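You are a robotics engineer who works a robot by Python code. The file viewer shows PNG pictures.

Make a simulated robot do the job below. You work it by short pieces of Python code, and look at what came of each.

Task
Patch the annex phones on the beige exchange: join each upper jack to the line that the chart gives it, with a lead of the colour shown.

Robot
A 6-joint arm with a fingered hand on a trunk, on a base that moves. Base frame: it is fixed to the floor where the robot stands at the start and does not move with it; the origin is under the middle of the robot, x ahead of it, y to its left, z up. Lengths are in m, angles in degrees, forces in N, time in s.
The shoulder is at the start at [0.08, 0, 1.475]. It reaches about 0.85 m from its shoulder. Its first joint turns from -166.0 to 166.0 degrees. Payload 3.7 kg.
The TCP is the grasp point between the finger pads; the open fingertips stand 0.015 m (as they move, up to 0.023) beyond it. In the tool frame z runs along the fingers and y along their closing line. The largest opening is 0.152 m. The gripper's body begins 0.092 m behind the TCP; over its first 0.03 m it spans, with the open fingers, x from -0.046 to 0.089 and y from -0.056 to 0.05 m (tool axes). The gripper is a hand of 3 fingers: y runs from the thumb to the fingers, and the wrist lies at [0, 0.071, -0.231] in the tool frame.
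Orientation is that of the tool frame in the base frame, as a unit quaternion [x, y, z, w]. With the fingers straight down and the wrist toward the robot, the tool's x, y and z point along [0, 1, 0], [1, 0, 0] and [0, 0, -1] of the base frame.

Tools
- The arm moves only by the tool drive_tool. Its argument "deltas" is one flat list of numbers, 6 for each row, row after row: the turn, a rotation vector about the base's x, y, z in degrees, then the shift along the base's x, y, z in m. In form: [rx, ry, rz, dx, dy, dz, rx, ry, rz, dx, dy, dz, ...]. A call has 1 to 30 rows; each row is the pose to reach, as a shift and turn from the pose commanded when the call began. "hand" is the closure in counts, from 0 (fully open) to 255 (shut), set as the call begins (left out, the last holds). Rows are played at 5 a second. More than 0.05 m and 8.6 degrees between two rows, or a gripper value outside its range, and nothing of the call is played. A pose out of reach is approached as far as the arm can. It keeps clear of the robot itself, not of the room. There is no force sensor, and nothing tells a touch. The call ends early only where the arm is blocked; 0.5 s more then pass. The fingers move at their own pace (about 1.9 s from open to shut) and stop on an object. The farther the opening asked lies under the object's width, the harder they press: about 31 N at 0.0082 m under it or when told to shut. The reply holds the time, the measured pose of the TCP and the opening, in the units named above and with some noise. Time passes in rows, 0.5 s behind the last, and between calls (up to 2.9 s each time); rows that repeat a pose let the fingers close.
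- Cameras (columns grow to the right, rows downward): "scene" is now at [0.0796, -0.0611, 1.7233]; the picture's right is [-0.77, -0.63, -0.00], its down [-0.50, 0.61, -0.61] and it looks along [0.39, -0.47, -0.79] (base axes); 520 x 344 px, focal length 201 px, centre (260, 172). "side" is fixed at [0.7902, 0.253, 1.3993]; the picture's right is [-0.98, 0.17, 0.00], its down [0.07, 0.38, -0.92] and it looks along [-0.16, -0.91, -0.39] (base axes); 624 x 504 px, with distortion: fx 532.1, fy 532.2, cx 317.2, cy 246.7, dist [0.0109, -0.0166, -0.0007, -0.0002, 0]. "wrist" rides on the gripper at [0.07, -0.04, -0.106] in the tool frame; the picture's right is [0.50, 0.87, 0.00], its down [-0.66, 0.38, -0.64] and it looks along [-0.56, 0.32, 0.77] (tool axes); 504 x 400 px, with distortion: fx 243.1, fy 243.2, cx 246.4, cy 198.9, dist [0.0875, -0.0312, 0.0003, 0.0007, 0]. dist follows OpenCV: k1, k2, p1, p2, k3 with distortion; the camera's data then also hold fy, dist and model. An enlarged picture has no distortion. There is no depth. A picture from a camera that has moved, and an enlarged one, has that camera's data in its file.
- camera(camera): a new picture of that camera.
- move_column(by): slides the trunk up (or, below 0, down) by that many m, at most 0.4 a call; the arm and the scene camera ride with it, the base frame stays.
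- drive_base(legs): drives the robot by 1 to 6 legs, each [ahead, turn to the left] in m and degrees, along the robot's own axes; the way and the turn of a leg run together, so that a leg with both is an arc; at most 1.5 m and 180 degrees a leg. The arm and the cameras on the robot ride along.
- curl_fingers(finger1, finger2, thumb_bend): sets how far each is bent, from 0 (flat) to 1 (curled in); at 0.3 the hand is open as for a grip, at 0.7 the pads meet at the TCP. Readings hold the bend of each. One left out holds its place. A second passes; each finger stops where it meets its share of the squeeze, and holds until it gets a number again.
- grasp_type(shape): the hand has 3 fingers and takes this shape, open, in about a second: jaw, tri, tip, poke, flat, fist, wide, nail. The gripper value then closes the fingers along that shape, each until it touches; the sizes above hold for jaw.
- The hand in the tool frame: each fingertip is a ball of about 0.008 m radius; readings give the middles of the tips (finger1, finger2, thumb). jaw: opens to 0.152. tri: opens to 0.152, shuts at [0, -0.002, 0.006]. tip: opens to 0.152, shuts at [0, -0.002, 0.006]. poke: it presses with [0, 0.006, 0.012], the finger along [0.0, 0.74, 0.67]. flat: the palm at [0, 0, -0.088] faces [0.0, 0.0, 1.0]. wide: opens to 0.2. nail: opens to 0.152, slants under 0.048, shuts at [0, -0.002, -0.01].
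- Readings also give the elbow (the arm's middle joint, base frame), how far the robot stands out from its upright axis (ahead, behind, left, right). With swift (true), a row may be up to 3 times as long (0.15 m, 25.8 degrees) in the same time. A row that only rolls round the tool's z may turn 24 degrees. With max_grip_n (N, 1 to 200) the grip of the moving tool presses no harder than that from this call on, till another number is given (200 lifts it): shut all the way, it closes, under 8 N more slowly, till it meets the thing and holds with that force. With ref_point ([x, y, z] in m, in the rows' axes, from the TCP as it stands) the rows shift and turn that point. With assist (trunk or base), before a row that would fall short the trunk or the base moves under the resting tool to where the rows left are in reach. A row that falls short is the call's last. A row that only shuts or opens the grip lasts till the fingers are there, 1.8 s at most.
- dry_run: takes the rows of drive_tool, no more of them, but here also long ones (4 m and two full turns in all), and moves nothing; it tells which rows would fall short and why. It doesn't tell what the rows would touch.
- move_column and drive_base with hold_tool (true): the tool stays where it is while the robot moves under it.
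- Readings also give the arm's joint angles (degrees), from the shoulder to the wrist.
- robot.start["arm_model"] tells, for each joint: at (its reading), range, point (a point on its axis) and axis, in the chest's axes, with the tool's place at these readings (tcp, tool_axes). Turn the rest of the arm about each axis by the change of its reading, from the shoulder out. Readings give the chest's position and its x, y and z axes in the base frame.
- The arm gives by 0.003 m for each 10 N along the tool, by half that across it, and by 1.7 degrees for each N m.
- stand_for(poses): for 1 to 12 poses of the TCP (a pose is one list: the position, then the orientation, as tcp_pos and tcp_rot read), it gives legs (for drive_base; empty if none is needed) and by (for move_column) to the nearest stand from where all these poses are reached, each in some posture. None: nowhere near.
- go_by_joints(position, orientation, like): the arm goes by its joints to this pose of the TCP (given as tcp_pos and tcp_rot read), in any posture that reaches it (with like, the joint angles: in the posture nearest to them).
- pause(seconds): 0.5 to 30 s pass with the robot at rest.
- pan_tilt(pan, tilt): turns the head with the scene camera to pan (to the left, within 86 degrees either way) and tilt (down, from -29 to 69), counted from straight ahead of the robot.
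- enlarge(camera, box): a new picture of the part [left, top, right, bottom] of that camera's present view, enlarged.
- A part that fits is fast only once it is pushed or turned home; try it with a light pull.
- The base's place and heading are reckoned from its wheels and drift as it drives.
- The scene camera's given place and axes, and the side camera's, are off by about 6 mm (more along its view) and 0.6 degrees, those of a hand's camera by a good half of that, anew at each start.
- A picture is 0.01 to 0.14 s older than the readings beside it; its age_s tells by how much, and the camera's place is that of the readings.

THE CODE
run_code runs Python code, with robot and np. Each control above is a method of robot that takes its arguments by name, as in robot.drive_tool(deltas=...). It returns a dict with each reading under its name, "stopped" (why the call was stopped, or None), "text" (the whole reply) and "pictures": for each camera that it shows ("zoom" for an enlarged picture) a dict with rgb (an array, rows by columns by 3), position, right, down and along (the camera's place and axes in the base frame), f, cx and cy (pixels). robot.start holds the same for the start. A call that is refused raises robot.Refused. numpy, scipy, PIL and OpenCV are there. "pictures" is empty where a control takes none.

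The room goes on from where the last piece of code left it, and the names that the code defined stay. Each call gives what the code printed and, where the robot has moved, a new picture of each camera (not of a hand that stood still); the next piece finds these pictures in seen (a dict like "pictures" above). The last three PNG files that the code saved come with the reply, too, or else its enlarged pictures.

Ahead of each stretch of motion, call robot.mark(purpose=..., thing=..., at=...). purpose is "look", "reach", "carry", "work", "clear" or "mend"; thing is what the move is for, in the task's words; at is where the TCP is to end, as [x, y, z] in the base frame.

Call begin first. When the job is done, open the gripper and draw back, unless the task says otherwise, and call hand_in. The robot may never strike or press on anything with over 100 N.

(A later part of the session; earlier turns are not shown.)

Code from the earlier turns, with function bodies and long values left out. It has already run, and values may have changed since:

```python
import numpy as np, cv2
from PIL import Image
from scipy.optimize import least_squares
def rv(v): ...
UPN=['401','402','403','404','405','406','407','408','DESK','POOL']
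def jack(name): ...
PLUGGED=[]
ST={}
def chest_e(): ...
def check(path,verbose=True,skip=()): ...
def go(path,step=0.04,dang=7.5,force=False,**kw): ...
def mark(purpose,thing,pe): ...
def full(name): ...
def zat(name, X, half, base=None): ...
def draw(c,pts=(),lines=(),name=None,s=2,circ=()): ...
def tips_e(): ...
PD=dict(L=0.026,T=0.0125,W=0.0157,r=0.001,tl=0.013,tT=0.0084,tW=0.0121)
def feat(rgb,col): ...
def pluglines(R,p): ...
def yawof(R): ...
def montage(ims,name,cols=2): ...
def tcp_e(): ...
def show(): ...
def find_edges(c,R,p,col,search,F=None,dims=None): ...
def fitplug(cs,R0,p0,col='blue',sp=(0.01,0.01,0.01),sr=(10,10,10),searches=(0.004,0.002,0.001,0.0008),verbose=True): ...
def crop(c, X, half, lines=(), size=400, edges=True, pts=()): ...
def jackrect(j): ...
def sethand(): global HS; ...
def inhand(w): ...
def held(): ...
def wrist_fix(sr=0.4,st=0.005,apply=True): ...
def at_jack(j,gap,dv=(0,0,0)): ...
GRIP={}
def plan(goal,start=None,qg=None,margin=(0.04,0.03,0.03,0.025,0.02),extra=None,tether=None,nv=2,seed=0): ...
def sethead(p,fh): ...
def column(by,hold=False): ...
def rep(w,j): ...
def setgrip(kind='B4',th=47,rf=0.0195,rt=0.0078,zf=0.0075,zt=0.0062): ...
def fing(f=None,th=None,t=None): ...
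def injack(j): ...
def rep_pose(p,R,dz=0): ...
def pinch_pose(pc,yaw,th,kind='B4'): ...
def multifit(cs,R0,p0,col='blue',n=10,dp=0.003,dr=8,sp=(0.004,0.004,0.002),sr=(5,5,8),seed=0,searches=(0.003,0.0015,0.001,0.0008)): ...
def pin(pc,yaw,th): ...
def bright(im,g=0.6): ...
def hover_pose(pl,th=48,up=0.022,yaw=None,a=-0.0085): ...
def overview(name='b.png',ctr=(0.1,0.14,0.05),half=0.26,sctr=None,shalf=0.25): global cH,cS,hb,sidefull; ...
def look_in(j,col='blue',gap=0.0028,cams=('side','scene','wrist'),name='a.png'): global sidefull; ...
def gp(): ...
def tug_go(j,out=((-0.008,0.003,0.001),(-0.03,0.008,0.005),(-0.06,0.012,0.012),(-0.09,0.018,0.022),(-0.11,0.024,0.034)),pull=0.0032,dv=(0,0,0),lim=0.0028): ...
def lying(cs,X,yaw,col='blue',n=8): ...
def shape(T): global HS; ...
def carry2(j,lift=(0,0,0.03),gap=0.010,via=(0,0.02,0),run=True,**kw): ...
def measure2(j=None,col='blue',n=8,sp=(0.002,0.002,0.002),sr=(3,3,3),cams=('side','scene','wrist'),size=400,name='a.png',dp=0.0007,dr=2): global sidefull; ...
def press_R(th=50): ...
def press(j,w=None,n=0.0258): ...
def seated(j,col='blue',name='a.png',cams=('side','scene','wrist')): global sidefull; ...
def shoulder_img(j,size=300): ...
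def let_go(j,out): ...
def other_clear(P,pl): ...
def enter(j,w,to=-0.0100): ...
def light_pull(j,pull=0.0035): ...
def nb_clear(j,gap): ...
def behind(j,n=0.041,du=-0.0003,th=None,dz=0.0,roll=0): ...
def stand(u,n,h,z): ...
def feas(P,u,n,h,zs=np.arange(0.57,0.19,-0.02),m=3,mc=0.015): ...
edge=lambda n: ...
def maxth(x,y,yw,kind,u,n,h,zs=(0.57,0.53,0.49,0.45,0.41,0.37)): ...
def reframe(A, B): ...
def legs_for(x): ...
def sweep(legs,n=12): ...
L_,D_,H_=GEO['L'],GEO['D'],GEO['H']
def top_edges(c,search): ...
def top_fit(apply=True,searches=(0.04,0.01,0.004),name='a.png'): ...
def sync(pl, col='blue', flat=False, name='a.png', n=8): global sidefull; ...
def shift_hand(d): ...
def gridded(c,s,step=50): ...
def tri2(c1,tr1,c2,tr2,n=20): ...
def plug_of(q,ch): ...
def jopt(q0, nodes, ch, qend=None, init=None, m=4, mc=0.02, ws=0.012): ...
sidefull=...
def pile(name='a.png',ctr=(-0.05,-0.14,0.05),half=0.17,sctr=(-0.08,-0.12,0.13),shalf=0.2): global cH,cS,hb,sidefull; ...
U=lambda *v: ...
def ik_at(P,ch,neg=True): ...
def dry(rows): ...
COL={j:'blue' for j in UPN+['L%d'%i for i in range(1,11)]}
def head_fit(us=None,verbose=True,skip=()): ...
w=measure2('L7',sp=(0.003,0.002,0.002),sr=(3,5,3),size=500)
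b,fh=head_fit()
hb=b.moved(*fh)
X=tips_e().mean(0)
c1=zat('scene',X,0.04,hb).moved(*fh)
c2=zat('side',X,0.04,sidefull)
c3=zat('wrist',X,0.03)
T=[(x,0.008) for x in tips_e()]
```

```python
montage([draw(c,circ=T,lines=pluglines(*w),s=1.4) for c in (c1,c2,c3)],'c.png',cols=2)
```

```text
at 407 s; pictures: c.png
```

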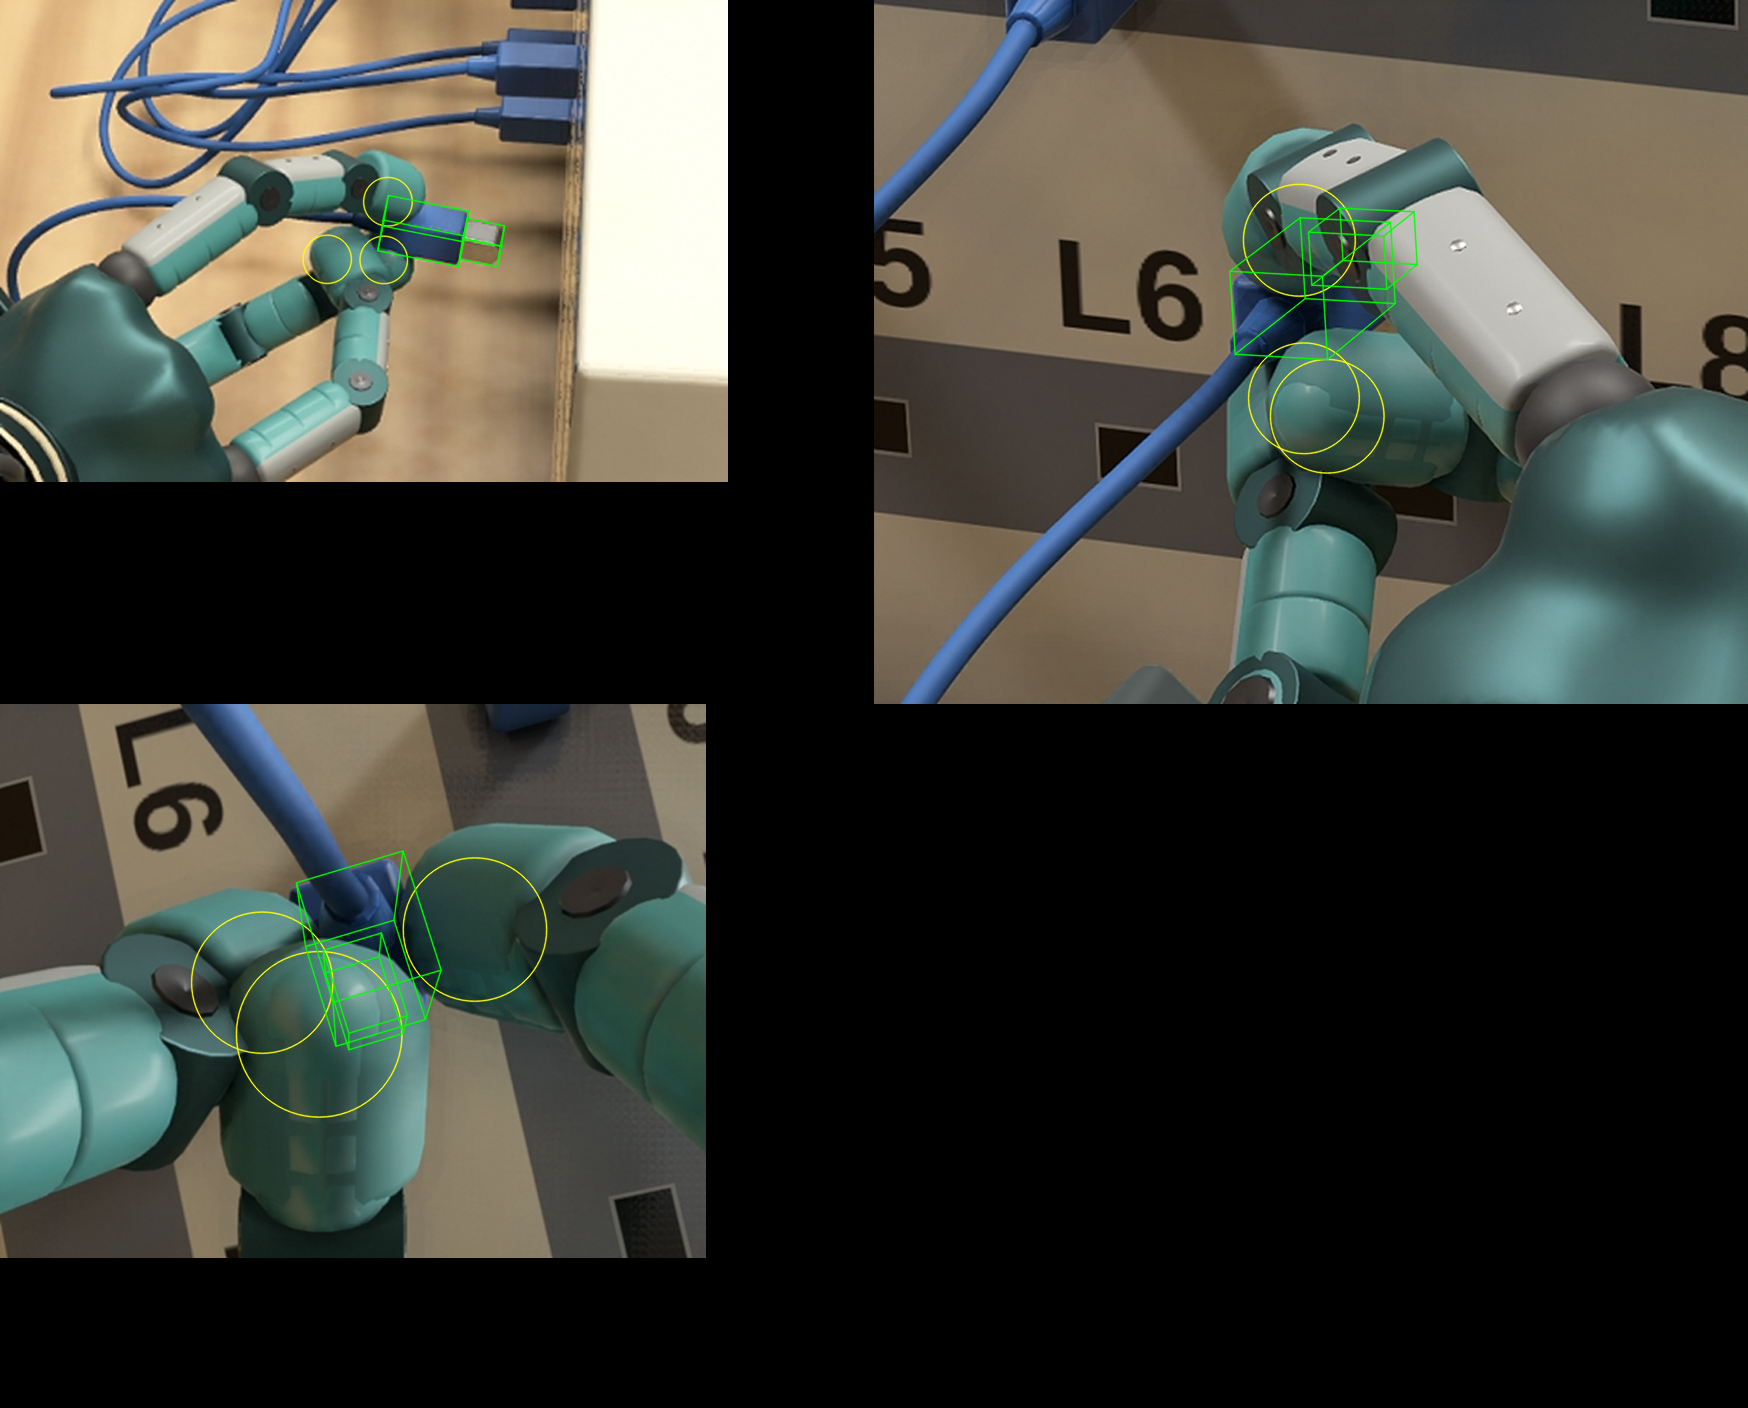

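```python
inhand(w)
fing(t=0.97); show()
c3=zat('wrist',held()[1],0.03)
Image.fromarray(draw(c3,circ=[(x,0.008) for x in tips_e()],lines=pluglines(*w),s=1.6)).save('c.png')
```

```text
t 408.3 cmd [0.1663 0.063  0.115 ] read-cmd mm [ 0.8  0.8 -0.2] 0.2 q [-20.1  29.3  84.1 -42.  -62.9  93.8] bend [0.64, 0.94, 0.7] tips [[0.0153, 0.0091, 0.0094], [0.0188, -0.0102, -0.0359], [0.0003, -0.0101, 0.0063]]
at 409 s; pictures: scene, wrist, side, c.png
```

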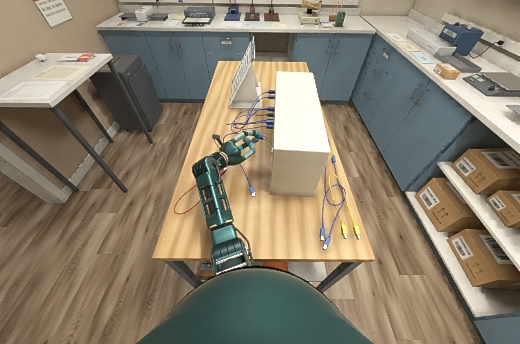

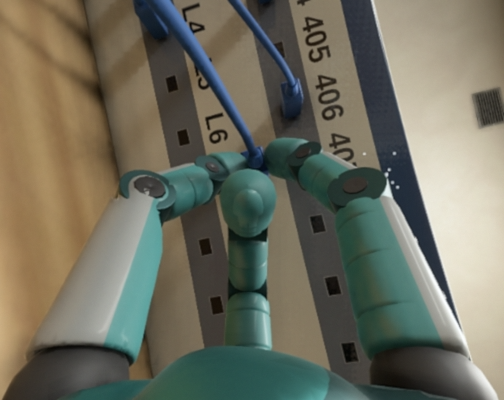

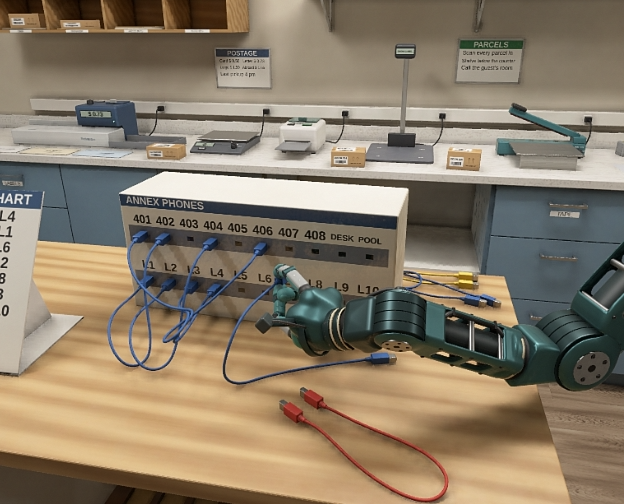

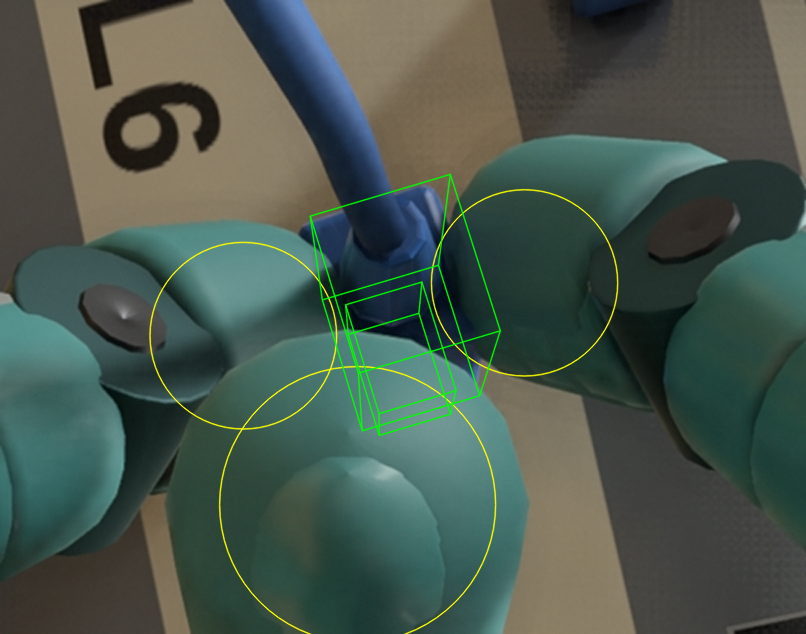

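```python
fing(t=1.0); show()
c3=zat('wrist',held()[1],0.025)
Image.fromarray(bright(draw(c3,s=1.8),0.7)).save('c.png')
```

```text
t 409.5 cmd [0.1663 0.063  0.115 ] read-cmd mm [ 0.8  0.8 -0.3] 0.2 q [-20.1  29.3  84.1 -42.  -62.9  93.8] bend [0.61, 1.0, 0.74] tips [[0.0189, 0.0106, 0.0107], [0.0175, -0.011, -0.0465], [0.0007, -0.0043, 0.0035]]
at 410 s; pictures: scene, wrist, side, c.png
```

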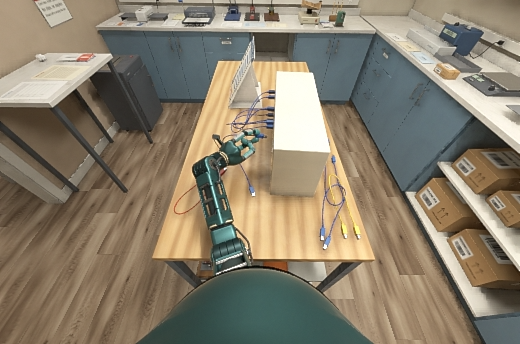

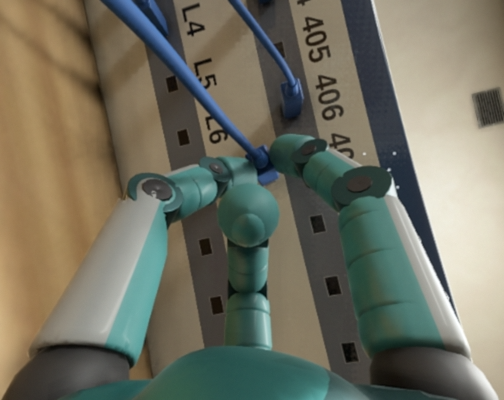

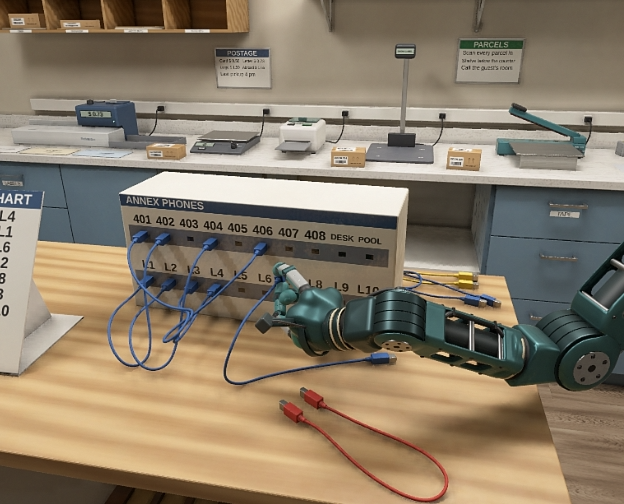

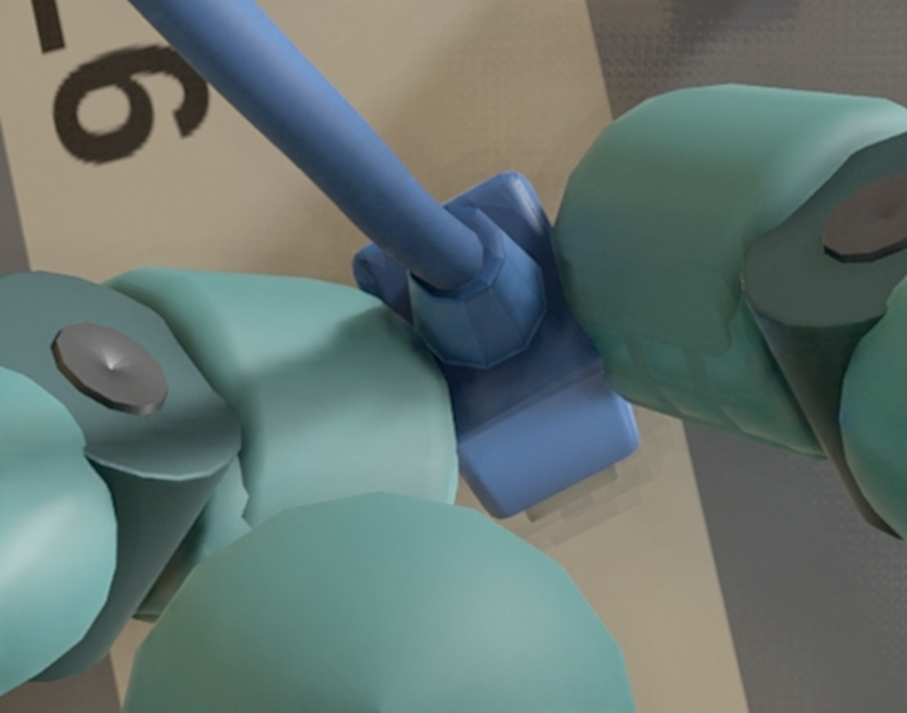

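```python
g=held(); inhand((g[0]@rv(np.radians([-14,0,0])),g[1]+[0,0,0.002]))
wrist_fix(); ST['tealok']=True
w=measure2('L7',sp=(0.003,0.003,0.003),sr=(8,6,6),size=520,n=16,dp=0.0012,dr=4)
ST['tealok']=False
```

```text
face: n 9 inl 9 med 0.2 rot [-0.03  0.06 -0.04] shift mm [ 0.14  0.09 -0.92]
head: top 78 0.41 plugs 228 0.72 rot [0.01 0.   0.01] shift [ 0.3  0.8 -0.3 -0.1]
score 62.7 plug: n [9, 59, 54] inl 87 med 1.6 rot [ 4.8 -9.1 14.2] shift mm [1.98 2.49 1.29]
   tip-jack [-5.53 22.19 63.43] angles [-9.  -6.7  3.8]
   pinch in plug [[-10.7, 12.0, 2.3], [-14.7, -12.1, 5.0]]
at 410 s; pictures: a.png
```

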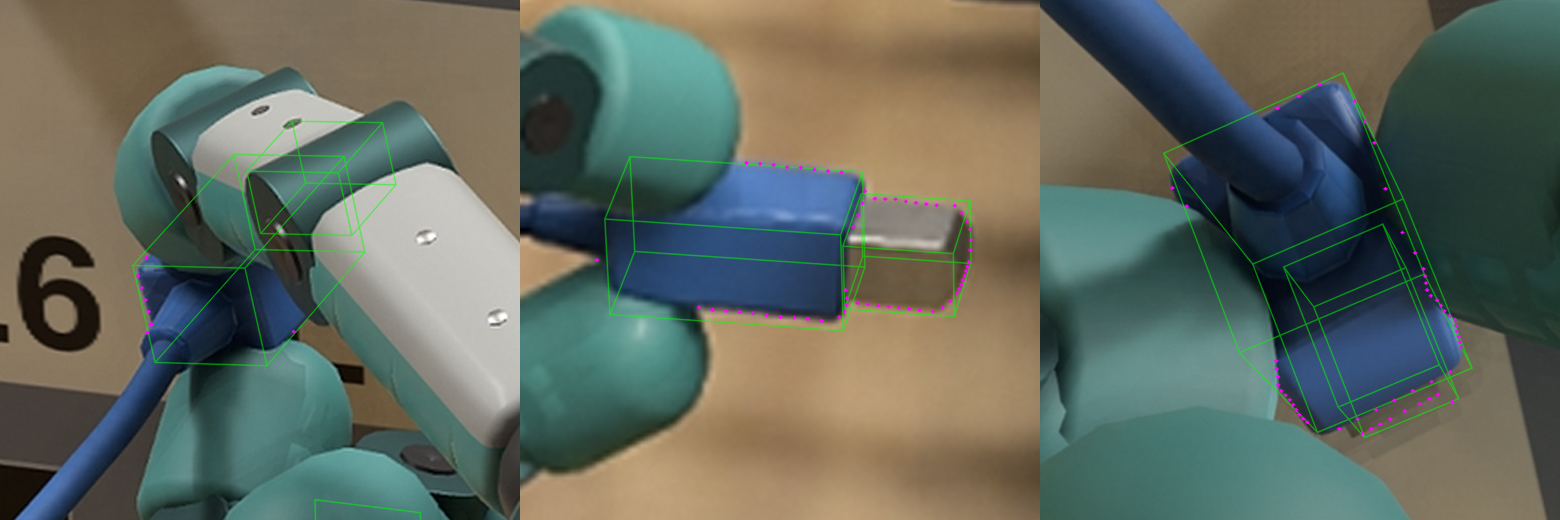

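```python
cS_,cH_,cW_=ST['cs']; ST['tealok']=True
w1=multifit([cW_],w[0]@rv(np.radians([-5,0,0])),w[1],sp=(0.004,0.003,0.003),sr=(10,8,8),n=24,dp=0.001,dr=3); rep(w1,'L7'); im1=crop(cW_,w1[1],0.018,pluglines(*w1),size=520)
w1=fitplug([cW_],*w1,sp=(0.006,0.003,0.003),sr=(10,8,8),searches=(0.001,0.0008)); rep(w1,'L7'); im1=crop(cW_,w1[1],0.018,pluglines(*w1),size=520)
X=w1[1]+w1[0][:,0]*0.006
ims=[crop(c,X,0.03,pluglines(*w1),size=520,edges=False) for c in (cS_,cH_)]+[im1]
montage(ims,'a.png',cols=3); ST['tealok']=False
p,R=tcp_e(); T_=np.array(ST['r']['fingertips'])@R.T+p; print((((T_[[0,2]]-w1[1])@w1[0])*1e3).round(1))
```

```text
score 38.6 plug: n [50] inl 45 med 0.43 rot [-4.4 -0.4 -3.6] shift mm [-4.63 -1.28 -0.25]
   tip-jack [-6.09 27.18 62.16] angles [-14.3  -5.2   0.5]
plug: n [48] inl 39 med 0.68 rot [ 0.4 -0.8  0.5] shift mm [ 2.65 -0.14 -0.79]
   tip-jack [-5.93 24.51 62.18] angles [-13.9  -6.    1.1]
[[ -8.9  11.5   2.2]
 [-12.  -12.9   2.8]]
at 410 s; pictures: a.png
```

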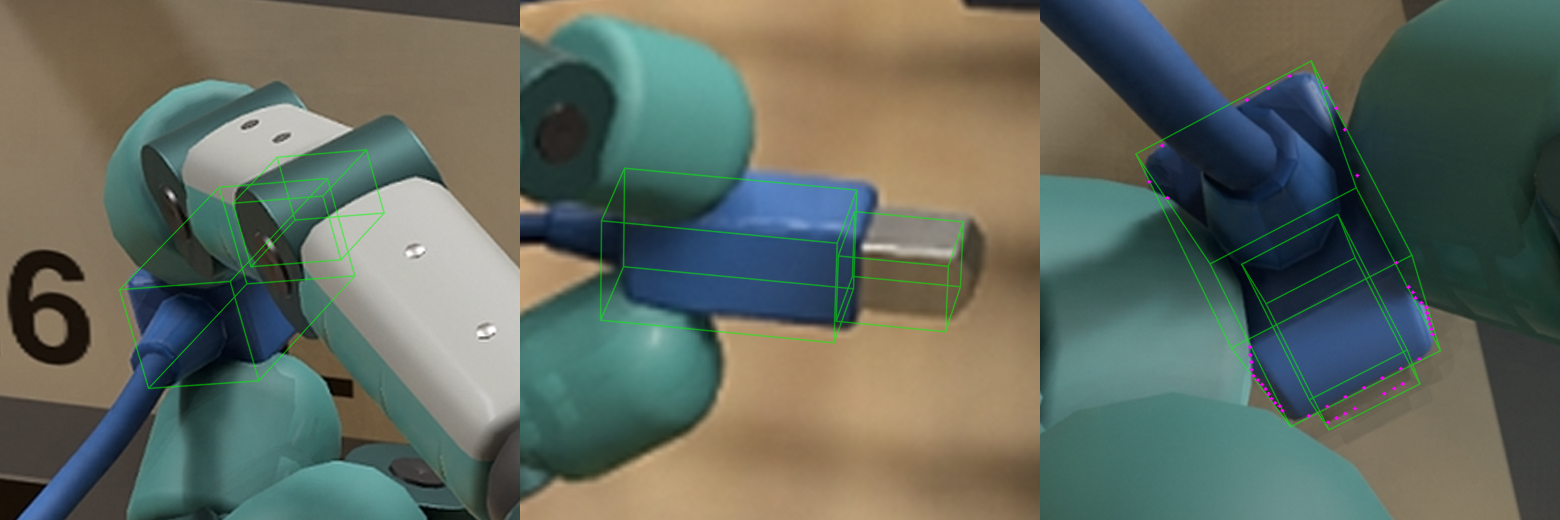

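```python
def fit3(cs,R0,p0,sg,col='blue',sp=(0.004,0.004,0.004),sr=(6,6,6),searches=(0.002,0.001,0.0008,0.0008)):
    n=len(cs); x=np.zeros(6+3*n); Fs=[feat(c.rgb,col) for c in cs]; pri=np.r_[np.radians(sr),sp,np.repeat(sg,3)]; m=len(pri)
    pose=lambda x:(R0@rv(x[:3]),p0+R0@x[3:6]); mv=lambda k,x:cs[k].moved(cs[k].R,cs[k].t+x[6+3*k:9+3*k])
    for s_ in searches:
        R,p=pose(x); Ed=[(k,find_edges(mv(k,x),R,p,col,s_,Fs[k])) for k in range(n)]; Ed=[(k,[np.array(z) for z in zip(*e)]) for k,e in Ed if len(e)>2]
        def res(x):
            R,p=pose(x); return np.r_[np.concatenate([((mv(k,x).proj(q@R.T+p)-uv)*nn).sum(1)/np.maximum(0.5,pp*0.00012)/wt for k,(q,N,uv,nn,pp,wt) in Ed]),x/pri]
        def loss(z):
            rho=np.empty((3,len(z))); kk=2.0**2 if s_<0.0015 else 5.0**2; t=1+z/kk
            rho[0]=kk*np.log(t); rho[1]=1/t; rho[2]=-1/(kk*t*t); rho[0,-m:]=z[-m:]; rho[1,-m:]=1; rho[2,-m:]=0; return rho
        sol=least_squares(res,x,loss=loss,x_scale=np.minimum(pri,np.r_[[0.02]*3,[0.001]*(m-3)])); x=sol.x
    e=sol.fun[:-m]; sc=np.exp(-e**2/4).sum()-0.25*(sol.fun[-3*n:]**2).sum()
    return sc,pose(x),x[6:].reshape(n,3),[mv(k,x) for k in range(n)],[(cs[k],z) for k,z in Ed],np.median(np.abs(e))
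SG={'side':0.0002,'scene':0.0004,'wrist':0.0006}
def measure3(j=None,g=None,col='blue',cams=('side','scene','wrist'),n=8,dp=0.0007,dr=2,size=500,name='a.png',apply=True,sp=(0.003,0.003,0.003),sr=(5,5,5),tip=True):
    global sidefull,hb
    g=g or held(); cs=[]; sg=[]; X=g[1]+g[0][:,0]*0.005; b3=GRIP['kind']=='B3'; Xw=g[1]+g[0][:,0]*0.012 if b3 else g[1]
    if 'side' in cams: sidefull=full('side'); cs.append(zat('side',X,0.03,sidefull)); sg.append(SG['side'])
    if 'scene' in cams:
        b,fh=head_fit(verbose=False,skip=(j,))
        if fh is not None: hb=b.moved(*fh); cs.append(zat('scene',X,0.03,hb).moved(*fh)); sg.append(SG['scene'])
    if 'wrist' in cams: cs.append(zat('wrist',Xw,0.028 if b3 else 0.022)); sg.append(SG['wrist'])
    rng=np.random.default_rng(0); best=None; ST['usetip']=tip
    for k in range(n):
        o=fit3(cs,g[0]@rv(np.radians(rng.normal(size=3)*dr*(k>0))),g[1]+rng.normal(size=3)*dp*(k>0),sg,col,sp,sr)
        if best is None or o[0]>best[0]: best=o
    ST['usetip']=True; sc,w,off,cm,ST['lastE'],med=best; ST['cs']=cs
    print('score',round(sc,1),'n',[len(z[1][0]) for z in ST['lastE']],'med',round(med,2),'offsets',(off*1e3).round(1).tolist())
    if apply and 'wrist' in cams: p,R=tcp_e(); ST['cmd']=(p+off[-1],R)
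    if j: rep(w,j)
    p,R=tcp_e(); T=np.array(ST['r']['fingertips'])@R.T+p; print('   pinch in plug',(((T[[GRIP['l'],GRIP['r']]]-w[1])@w[0])*1e3).round(1).tolist())
    if name: montage([bright(crop(c,X if c.depth(X)[0]>0.3 else Xw,0.028 if c.depth(X)[0]>0.3 else (0.026 if b3 else 0.018),pluglines(*w)+(jackrect(j) if j else []),size=size),0.8) for c in cm],name,cols=3)
    return w
ST['tealok']=True
ray_=w1[1]-cW_.t; ray_/=np.linalg.norm(ray_)
w=measure3('L7',(w1[0],w1[1]+0.0023*ray_),n=12); inhand(w); sethand()
for gap,dv in [(0.022,(-0.075,0,0.008)),(0.015,(-0.04,0,0.0)),(0.005,(0,0,0)),(-0.0127,(0,0,0))]:
    print(gap,dv,rep_pose(*at_jack('L5',gap,dv)))
```

```text
score 92.9 n [9, 65, 48] med 0.67 offsets [[0.1, -0.0, 0.1], [-0.5, 0.4, -0.6], [0.1, -0.7, 0.3]]
   tip-jack [-5.79 22.61 62.37] angles [-13.9  -6.6   0.9]
   pinch in plug [[-10.1, 11.5, 2.7], [-13.1, -12.9, 3.3]]
0.022 (-0.075, 0, 0.008) ('OK', [-17, 26, 68, 118, 34, -60], [-14, 48, 359, 64, 65])
0.015 (-0.04, 0, 0.0) ('OK', [-15, 33, 54, 109, 29, -50], [-15, 41, 324, 60, 49])
0.005 (0, 0, 0) ('OK', [-12, 44, 31, 87, 25, -26], [-15, 31, 285, 33, 28])
-0.0127 (0, 0, 0) ('OK', [-10, 42, 36, 92, 23, -32], [-15, 13, 286, 33, 35])
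at 410 s; pictures: a.png
```

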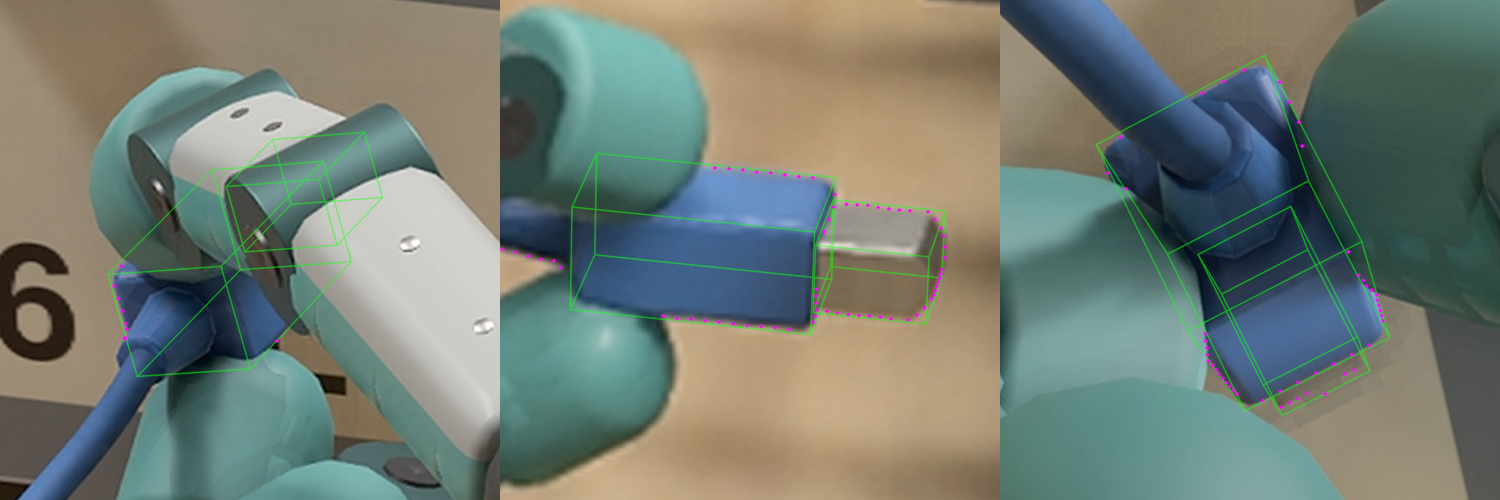

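```python
mark('mend','blue lead in the pinch',tcp_e()[0])
fing(t=0.93); show()
c3=zat('wrist',held()[1],0.025)
Image.fromarray(bright(draw(c3,s=1.5),0.7)).save('c.png')
```

```text
t 410.9 cmd [0.1665 0.0624 0.1143] read-cmd mm [0.2 1.1 0. ] 0.1 q [-20.1  29.3  84.1 -42.  -62.9  93.8] bend [0.6, 0.93, 0.76] tips [[0.0203, 0.012, 0.0116], [0.0178, -0.0111, -0.0327], [-0.0006, 0.0012, 0.0]]
at 412 s; pictures: scene, wrist, side, c.png
```

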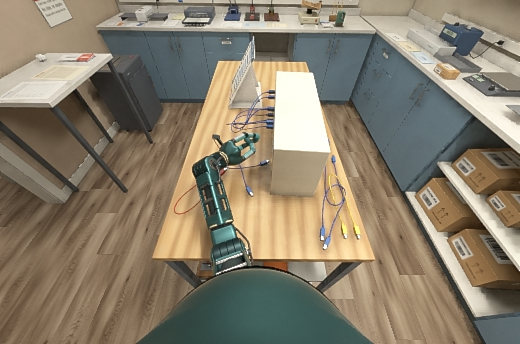

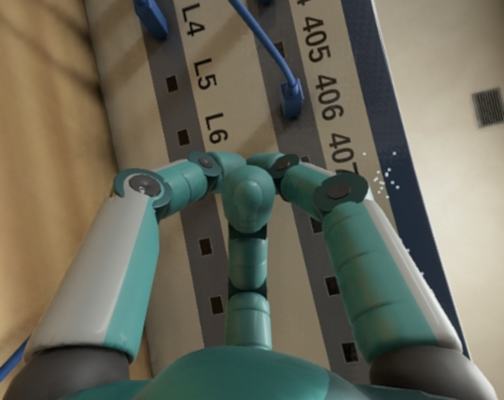

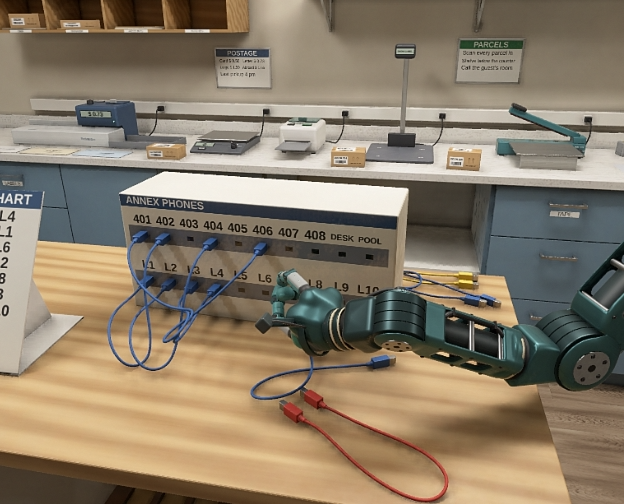

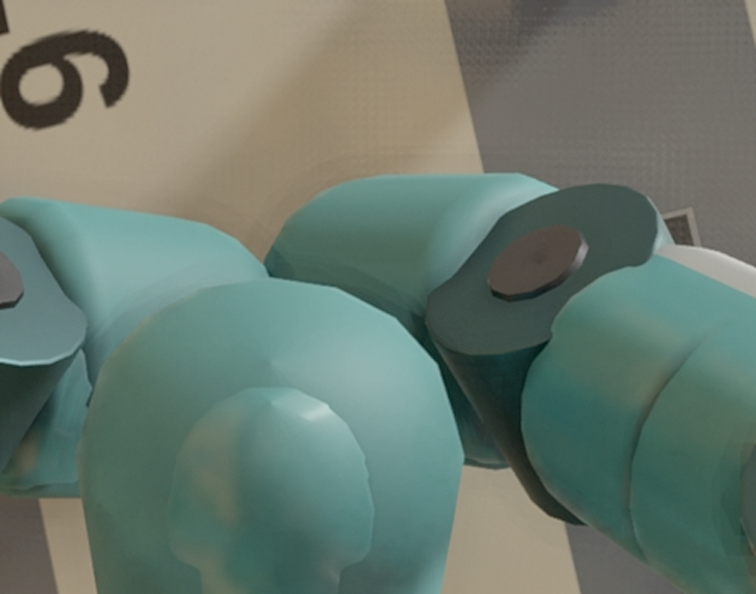

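```python
b,fh=head_fit(); hb=b.moved(*fh); sidefull=full('side')
cH=zat('scene',(0.09,0.1,0.0),0.13,hb).moved(*fh); cS=zat('side',(0.1,0.12,0.0),0.12,sidefull)
montage([gridded(cH,1.9),gridded(cS,1.3)],'a.png'); show()
```

```text
head: top 78 0.4 plugs 224 0.7 rot [-0.    0.   -0.01] shift [ 0.1  1.1 -0.1 -0.1]
t 410.9 cmd [0.1665 0.0624 0.1143] read-cmd mm [0.2 1.1 0. ] 0.1 q [-20.1  29.3  84.1 -42.  -62.9  93.8] bend [0.6, 0.93, 0.76] tips [[0.0203, 0.012, 0.0116], [0.0178, -0.0111, -0.0327], [-0.0006, 0.0012, 0.0]]
at 412 s; pictures: a.png
```

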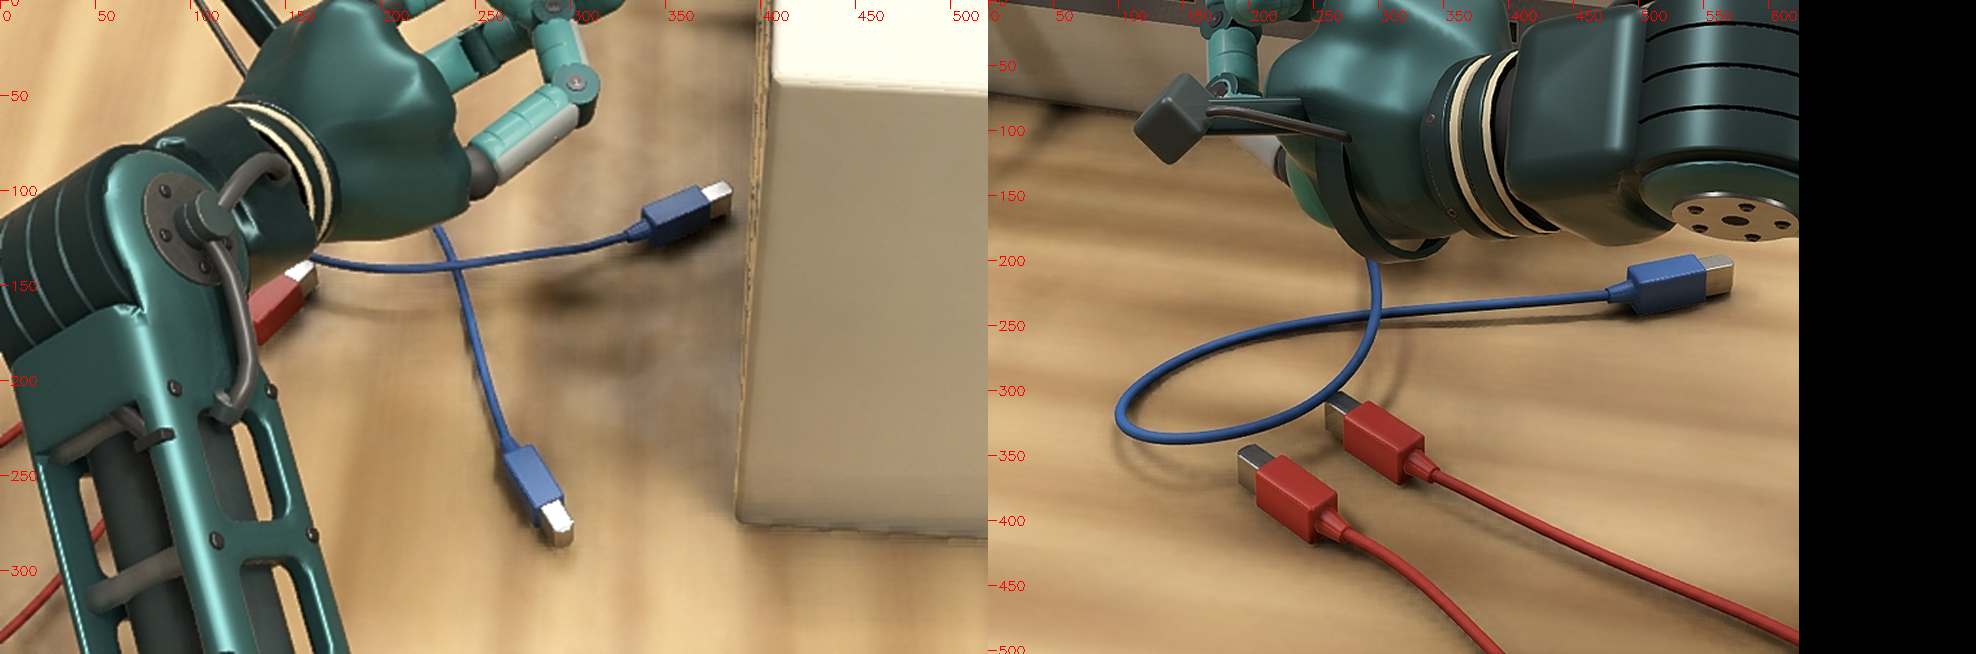

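```python
ST['tealok']=False
Xa=cH.on(356,111,0.007); Xb=cH.on(281,250,0.007); print(Xa,Xb)
wa=lying([zat('scene',Xa,0.03,hb).moved(*fh)],Xa,-70); ima=np.array(Image.open('a.png'))
wb=lying([zat('scene',Xb,0.03,hb).moved(*fh),zat('side',Xb,0.03,sidefull)],Xb,-150); imb=np.array(Image.open('a.png'))
montage([ima,imb],'a.png',cols=1)
Rc,tc=chest_e(); S3=(tc[0],tc[1],yawof(Rc)); print(S3)
ZS=tuple(np.round(np.arange(0.57,0.29,-0.02),2))
for nm,w_ in (('a',wa[0]),('b',wb[0])):
    X=w_[1]-w_[0][:,0]*0.008
    for kind in ('B4','B3'):
        print(nm,kind,maxth(X[0],X[1],yawof(w_[0]),kind,*S3,zs=ZS),[ (th,feas(pinch_pose([X[0],X[1],0.009],yawof(w_[0]),th,kind),*S3,m=2,mc=0.01)) for th in (46,40,30,20)])
```

```text
[0.1528 0.0303 0.007 ] [0.0139 0.0758 0.007 ]
score 67.4 plug: n [83] inl 83 med 0.59 rot [-0.   0.  14.2] shift mm [-3.92 -1.81 -0.  ]
edge [0.1495 0.0304 0.0072] -56.6
score 51.9 plug: n [82] inl 60 med 0.97 rot [ 0.   7.9 -0. ] shift mm [ 1.82 -0.    2.23]
flat [0.1506 0.0301 0.0062] -56.5
score 73.1 plug: n [28, 87] inl 98 med 1.12 rot [ 0.  -0.   3.2] shift mm [ 3.04 -3.91 -0.  ]
edge [0.0063 0.0775 0.0072] -147.6
score 47.4 plug: n [37, 81] inl 62 med 2.07 rot [0.  3.4 0. ] shift mm [5.64 0.   2.96]
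flat [0.0062 0.0757 0.0063] -147.9
(np.float64(-0.5192528869839637), np.float64(0.007404852468410494), np.float64(4.183226385714132))
a B4  50@43  [(46, '41-45'), (40, '43-43'), (30, '41-41'), (20, '  .  ')]
a B3  50@55  [(46, '29-55'), (40, '27-55'), (30, '23-55'), (20, '  .  ')]
b B4  42@39  [(46, '  .  '), (40, '39-41'), (30, '43-51'), (20, '43-57')]
b B3  50@35  [(46, '31-39'), (40, '33-47'), (30, '35-55'), (20, '35-57')]
at 412 s; pictures: a.png
```

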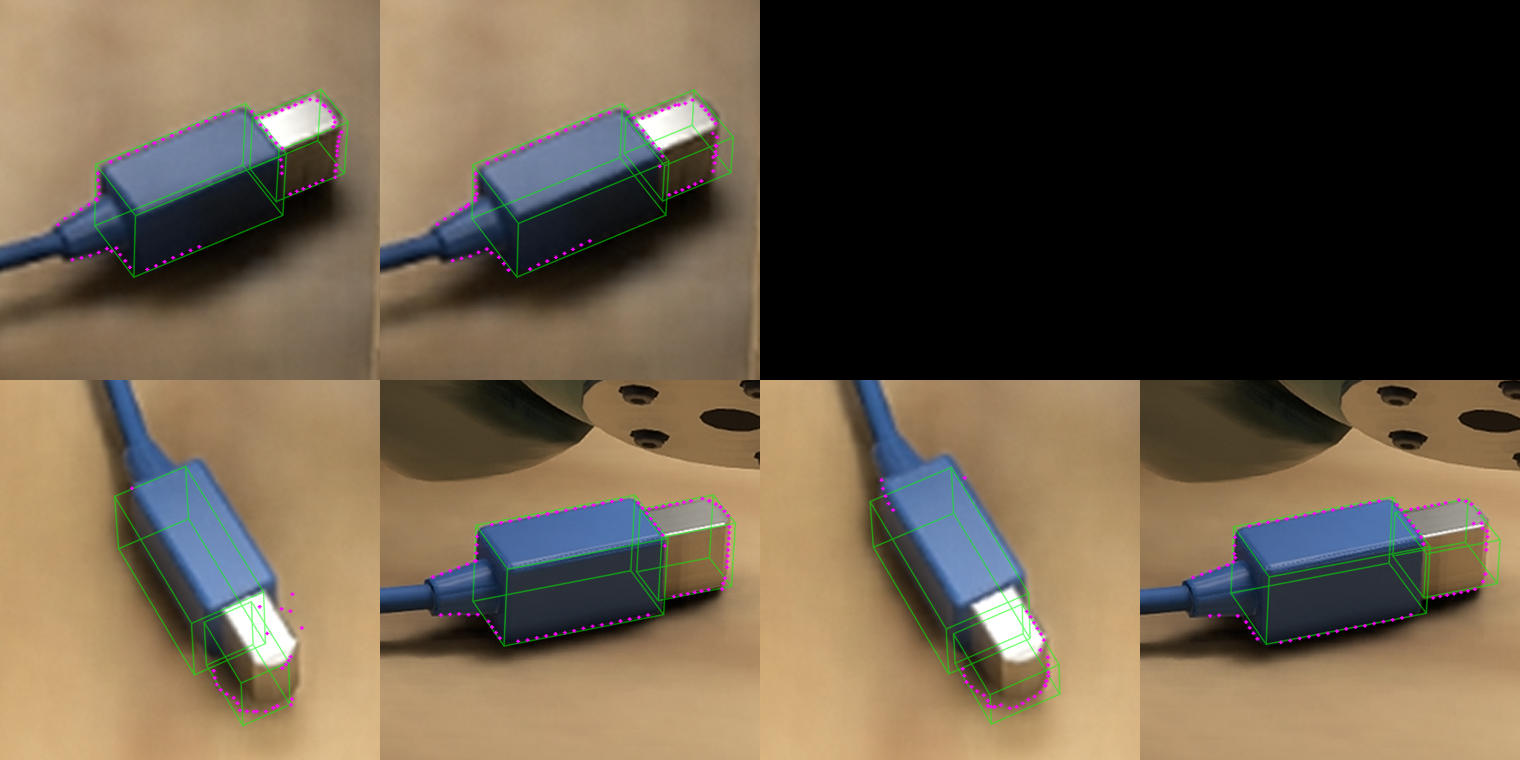

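```python
pa=wa[0]; setgrip('B4',48)
mark('mend','fallen plug of the blue lead',hover_pose(pa,48)[0]-[0,0,0.022])
fing(f=0.59,th=0.66,t=1.0); print(ST['r']['bend'],ST['r']['fingertips'])
column(0.065)
Hv=hover_pose(pa,48,up=0.02); print(rep_pose(*Hv))
path=plan(Hv,margin=(0.03,0.025,0.03,0.025,0.02)); ok,best=check(path)
if ok and min(best.values())>0.008:
    go(path); fing(th=0.70); show(); wrist_fix()
    w=measure3(None,pa,size=450,sp=(0.003,0.003,0.001),sr=(1,1,3))
    print(w[1],yawof(w[0]))
```

```text
[0.59, 1.0, 0.67] [[0.0248, 0.0138, 0.0059], [0.0192, -0.0105, -0.0479], [0.0, -0.0097, 0.0002]]
('OK', [-13, 52, 43, -25, -113, 31], [18, 23, 392, 98, 104])
plan len 0.15 clear(table,exch,chart,plugs,cables) [ 19.  23. 368.  33.  20.] mid [ 46.  32. 368.  33.  20.] tcp lo [0.13 0.04 0.04] hi [0.17 0.06 0.18]
ok qmin [ -20.   30.   43.  -42. -113.   31.] qmax [-13.  52.  84. -25. -64.  92.] end [ -13.   52.   43.  -25. -113.   31.] jump 1.2 {'table': 18, 'exch': 23, 'chart': 368, 'plugs': 33}
ok qmin [ -20.   30.   43.  -42. -113.   31.] qmax [-13.  52.  84. -25. -64.  92.] end [ -13.   52.   43.  -25. -113.   31.] jump 1.2 {'table': 18, 'exch': 23, 'chart': 368, 'plugs': 33}
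t 418.8 cmd [0.1345 0.0369 0.0355] read-cmd mm [ 0.1  0.4 -0.5] 0.4 q [ -12.9   51.4   43.1  -25.8 -112.8   31.3] bend [0.59, 1.0, 0.73] tips [[0.0249, 0.0157, 0.0062], [0.0192, -0.0105, -0.0479], [0.0003, -0.0029, 0.0014]]
face: n 15 inl 14 med 1.06 rot [-0.55 -0.27  0.05] shift mm [-2.42  0.03 -3.08]
score 110.4 n [34, 43, 66] med 0.61 offsets [[0.1, -0.2, 0.2], [-1.0, 1.1, -0.8], [1.1, -1.1, 0.3]]
   pinch in plug [[-12.8, 19.4, 19.5], [-12.4, -11.3, 25.4]]
[0.148  0.0312 0.0061] -55.8494868645356
at 419 s; pictures: scene, wrist, side, a.png
```

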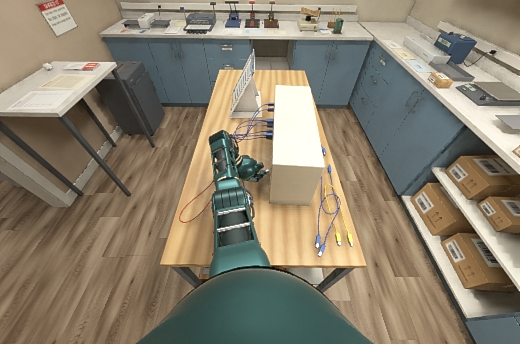

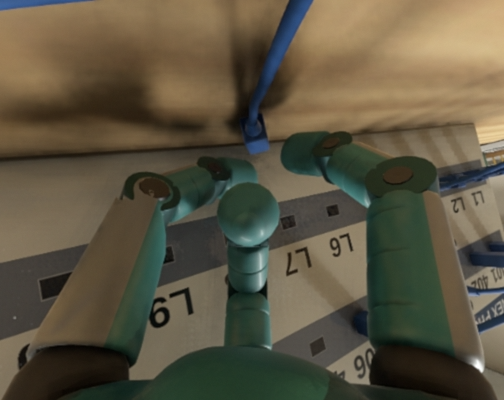

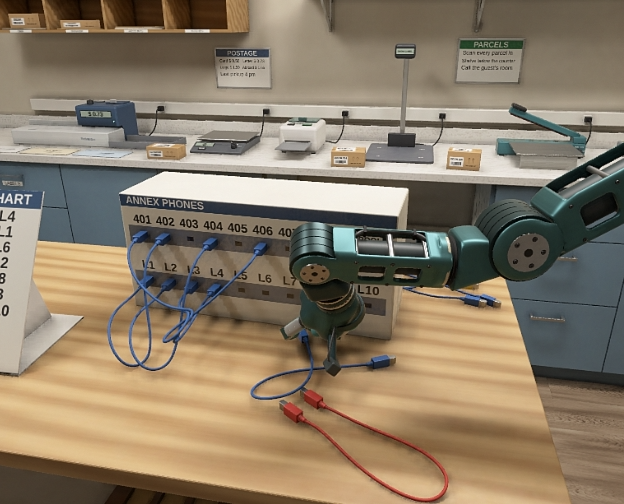

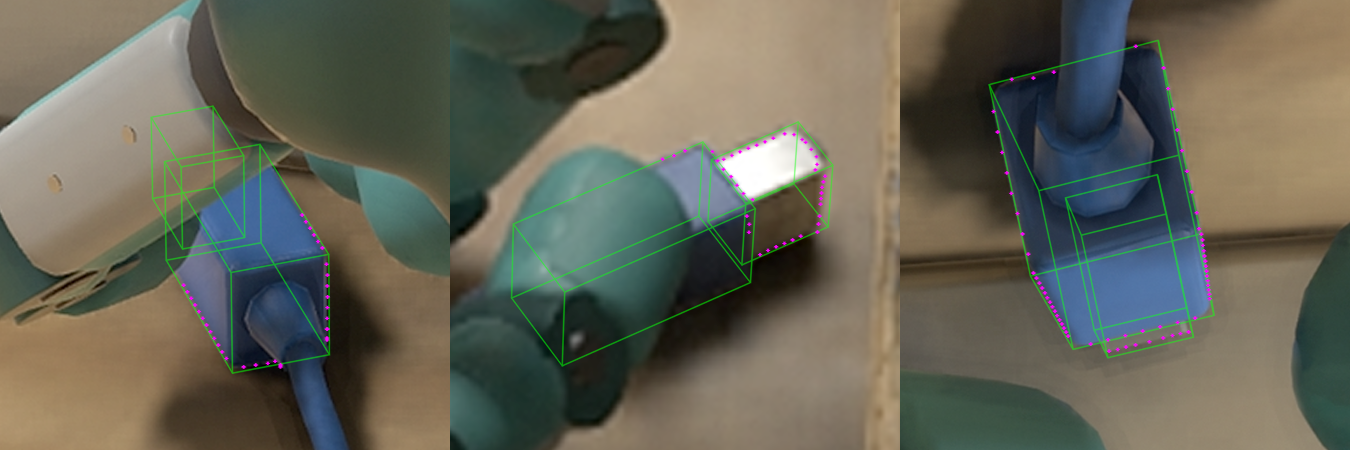

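```python
fing(t=0.94,th=0.70); print(ST['r']['bend'],ST['r']['fingertips'])
```

```text
[0.59, 0.94, 0.72] [[0.0249, 0.0157, 0.0062], [0.0182, -0.0097, -0.036], [0.0003, -0.0029, 0.0014]]
at 420 s; pictures: scene, wrist, side
```

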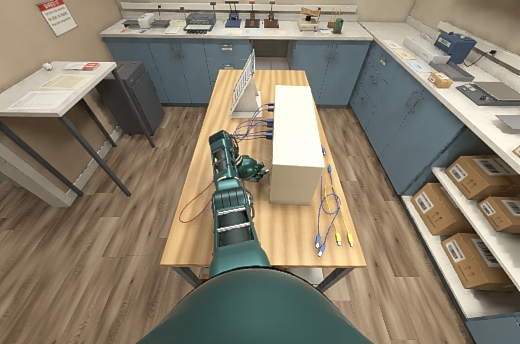

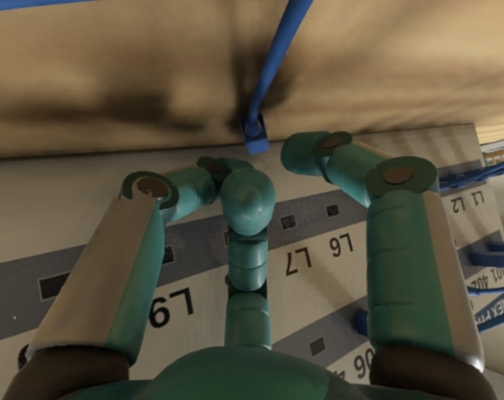

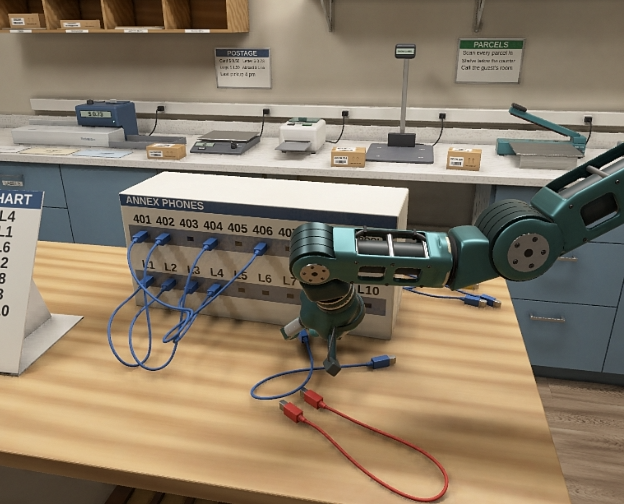

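```python
fing(th=0.52,t=1.0); print(ST['r']['bend'],ST['r']['fingertips'])
fing(th=0.70); print(ST['r']['bend'],ST['r']['fingertips'])
```

```text
[0.59, 1.0, 0.41] [[0.0249, 0.0157, 0.0062], [0.0197, -0.0106, -0.0474], [0.0001, -0.0332, 0.0021]]
[0.59, 1.0, 0.72] [[0.0249, 0.0157, 0.0062], [0.0197, -0.0106, -0.0474], [0.0002, -0.0029, 0.0012]]
at 422 s; pictures: scene, wrist, side
```

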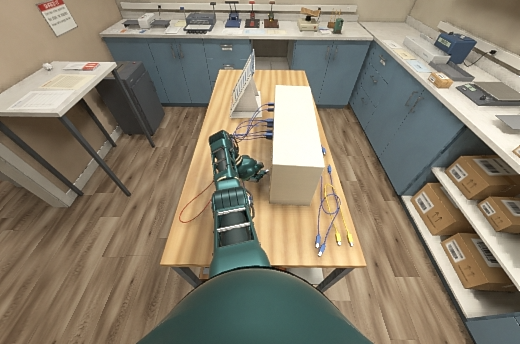

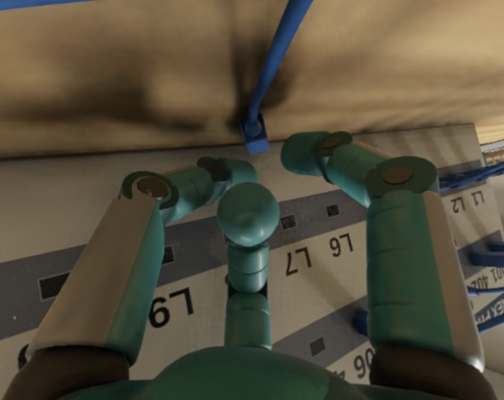

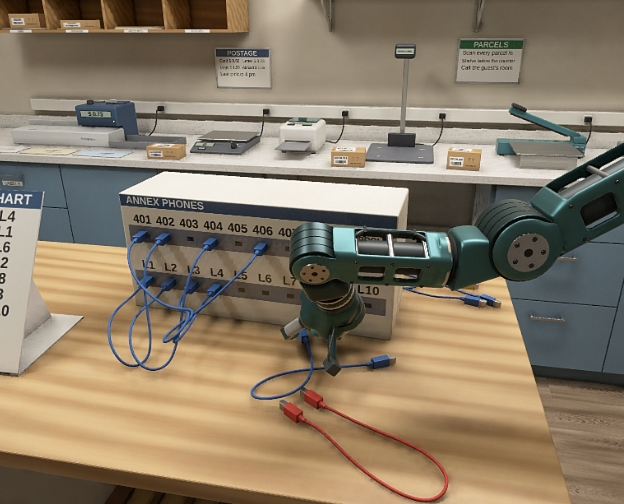

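```python
fing(th=0.62,t=0.82); print(ST['r']['bend'],ST['r']['fingertips'])
fing(th=0.70,t=0.82,f=0.59); print(ST['r']['bend'],ST['r']['fingertips'])
```

```text
[0.59, 0.83, 0.63] [[0.0249, 0.0157, 0.0062], [0.0112, -0.0062, -0.016], [0.0, -0.0169, 0.0]]
[0.59, 0.82, 0.7] [[0.0249, 0.0157, 0.0062], [0.0089, -0.005, -0.0131], [-0.0003, -0.0091, 0.0063]]
at 424 s; pictures: scene, wrist, side
```

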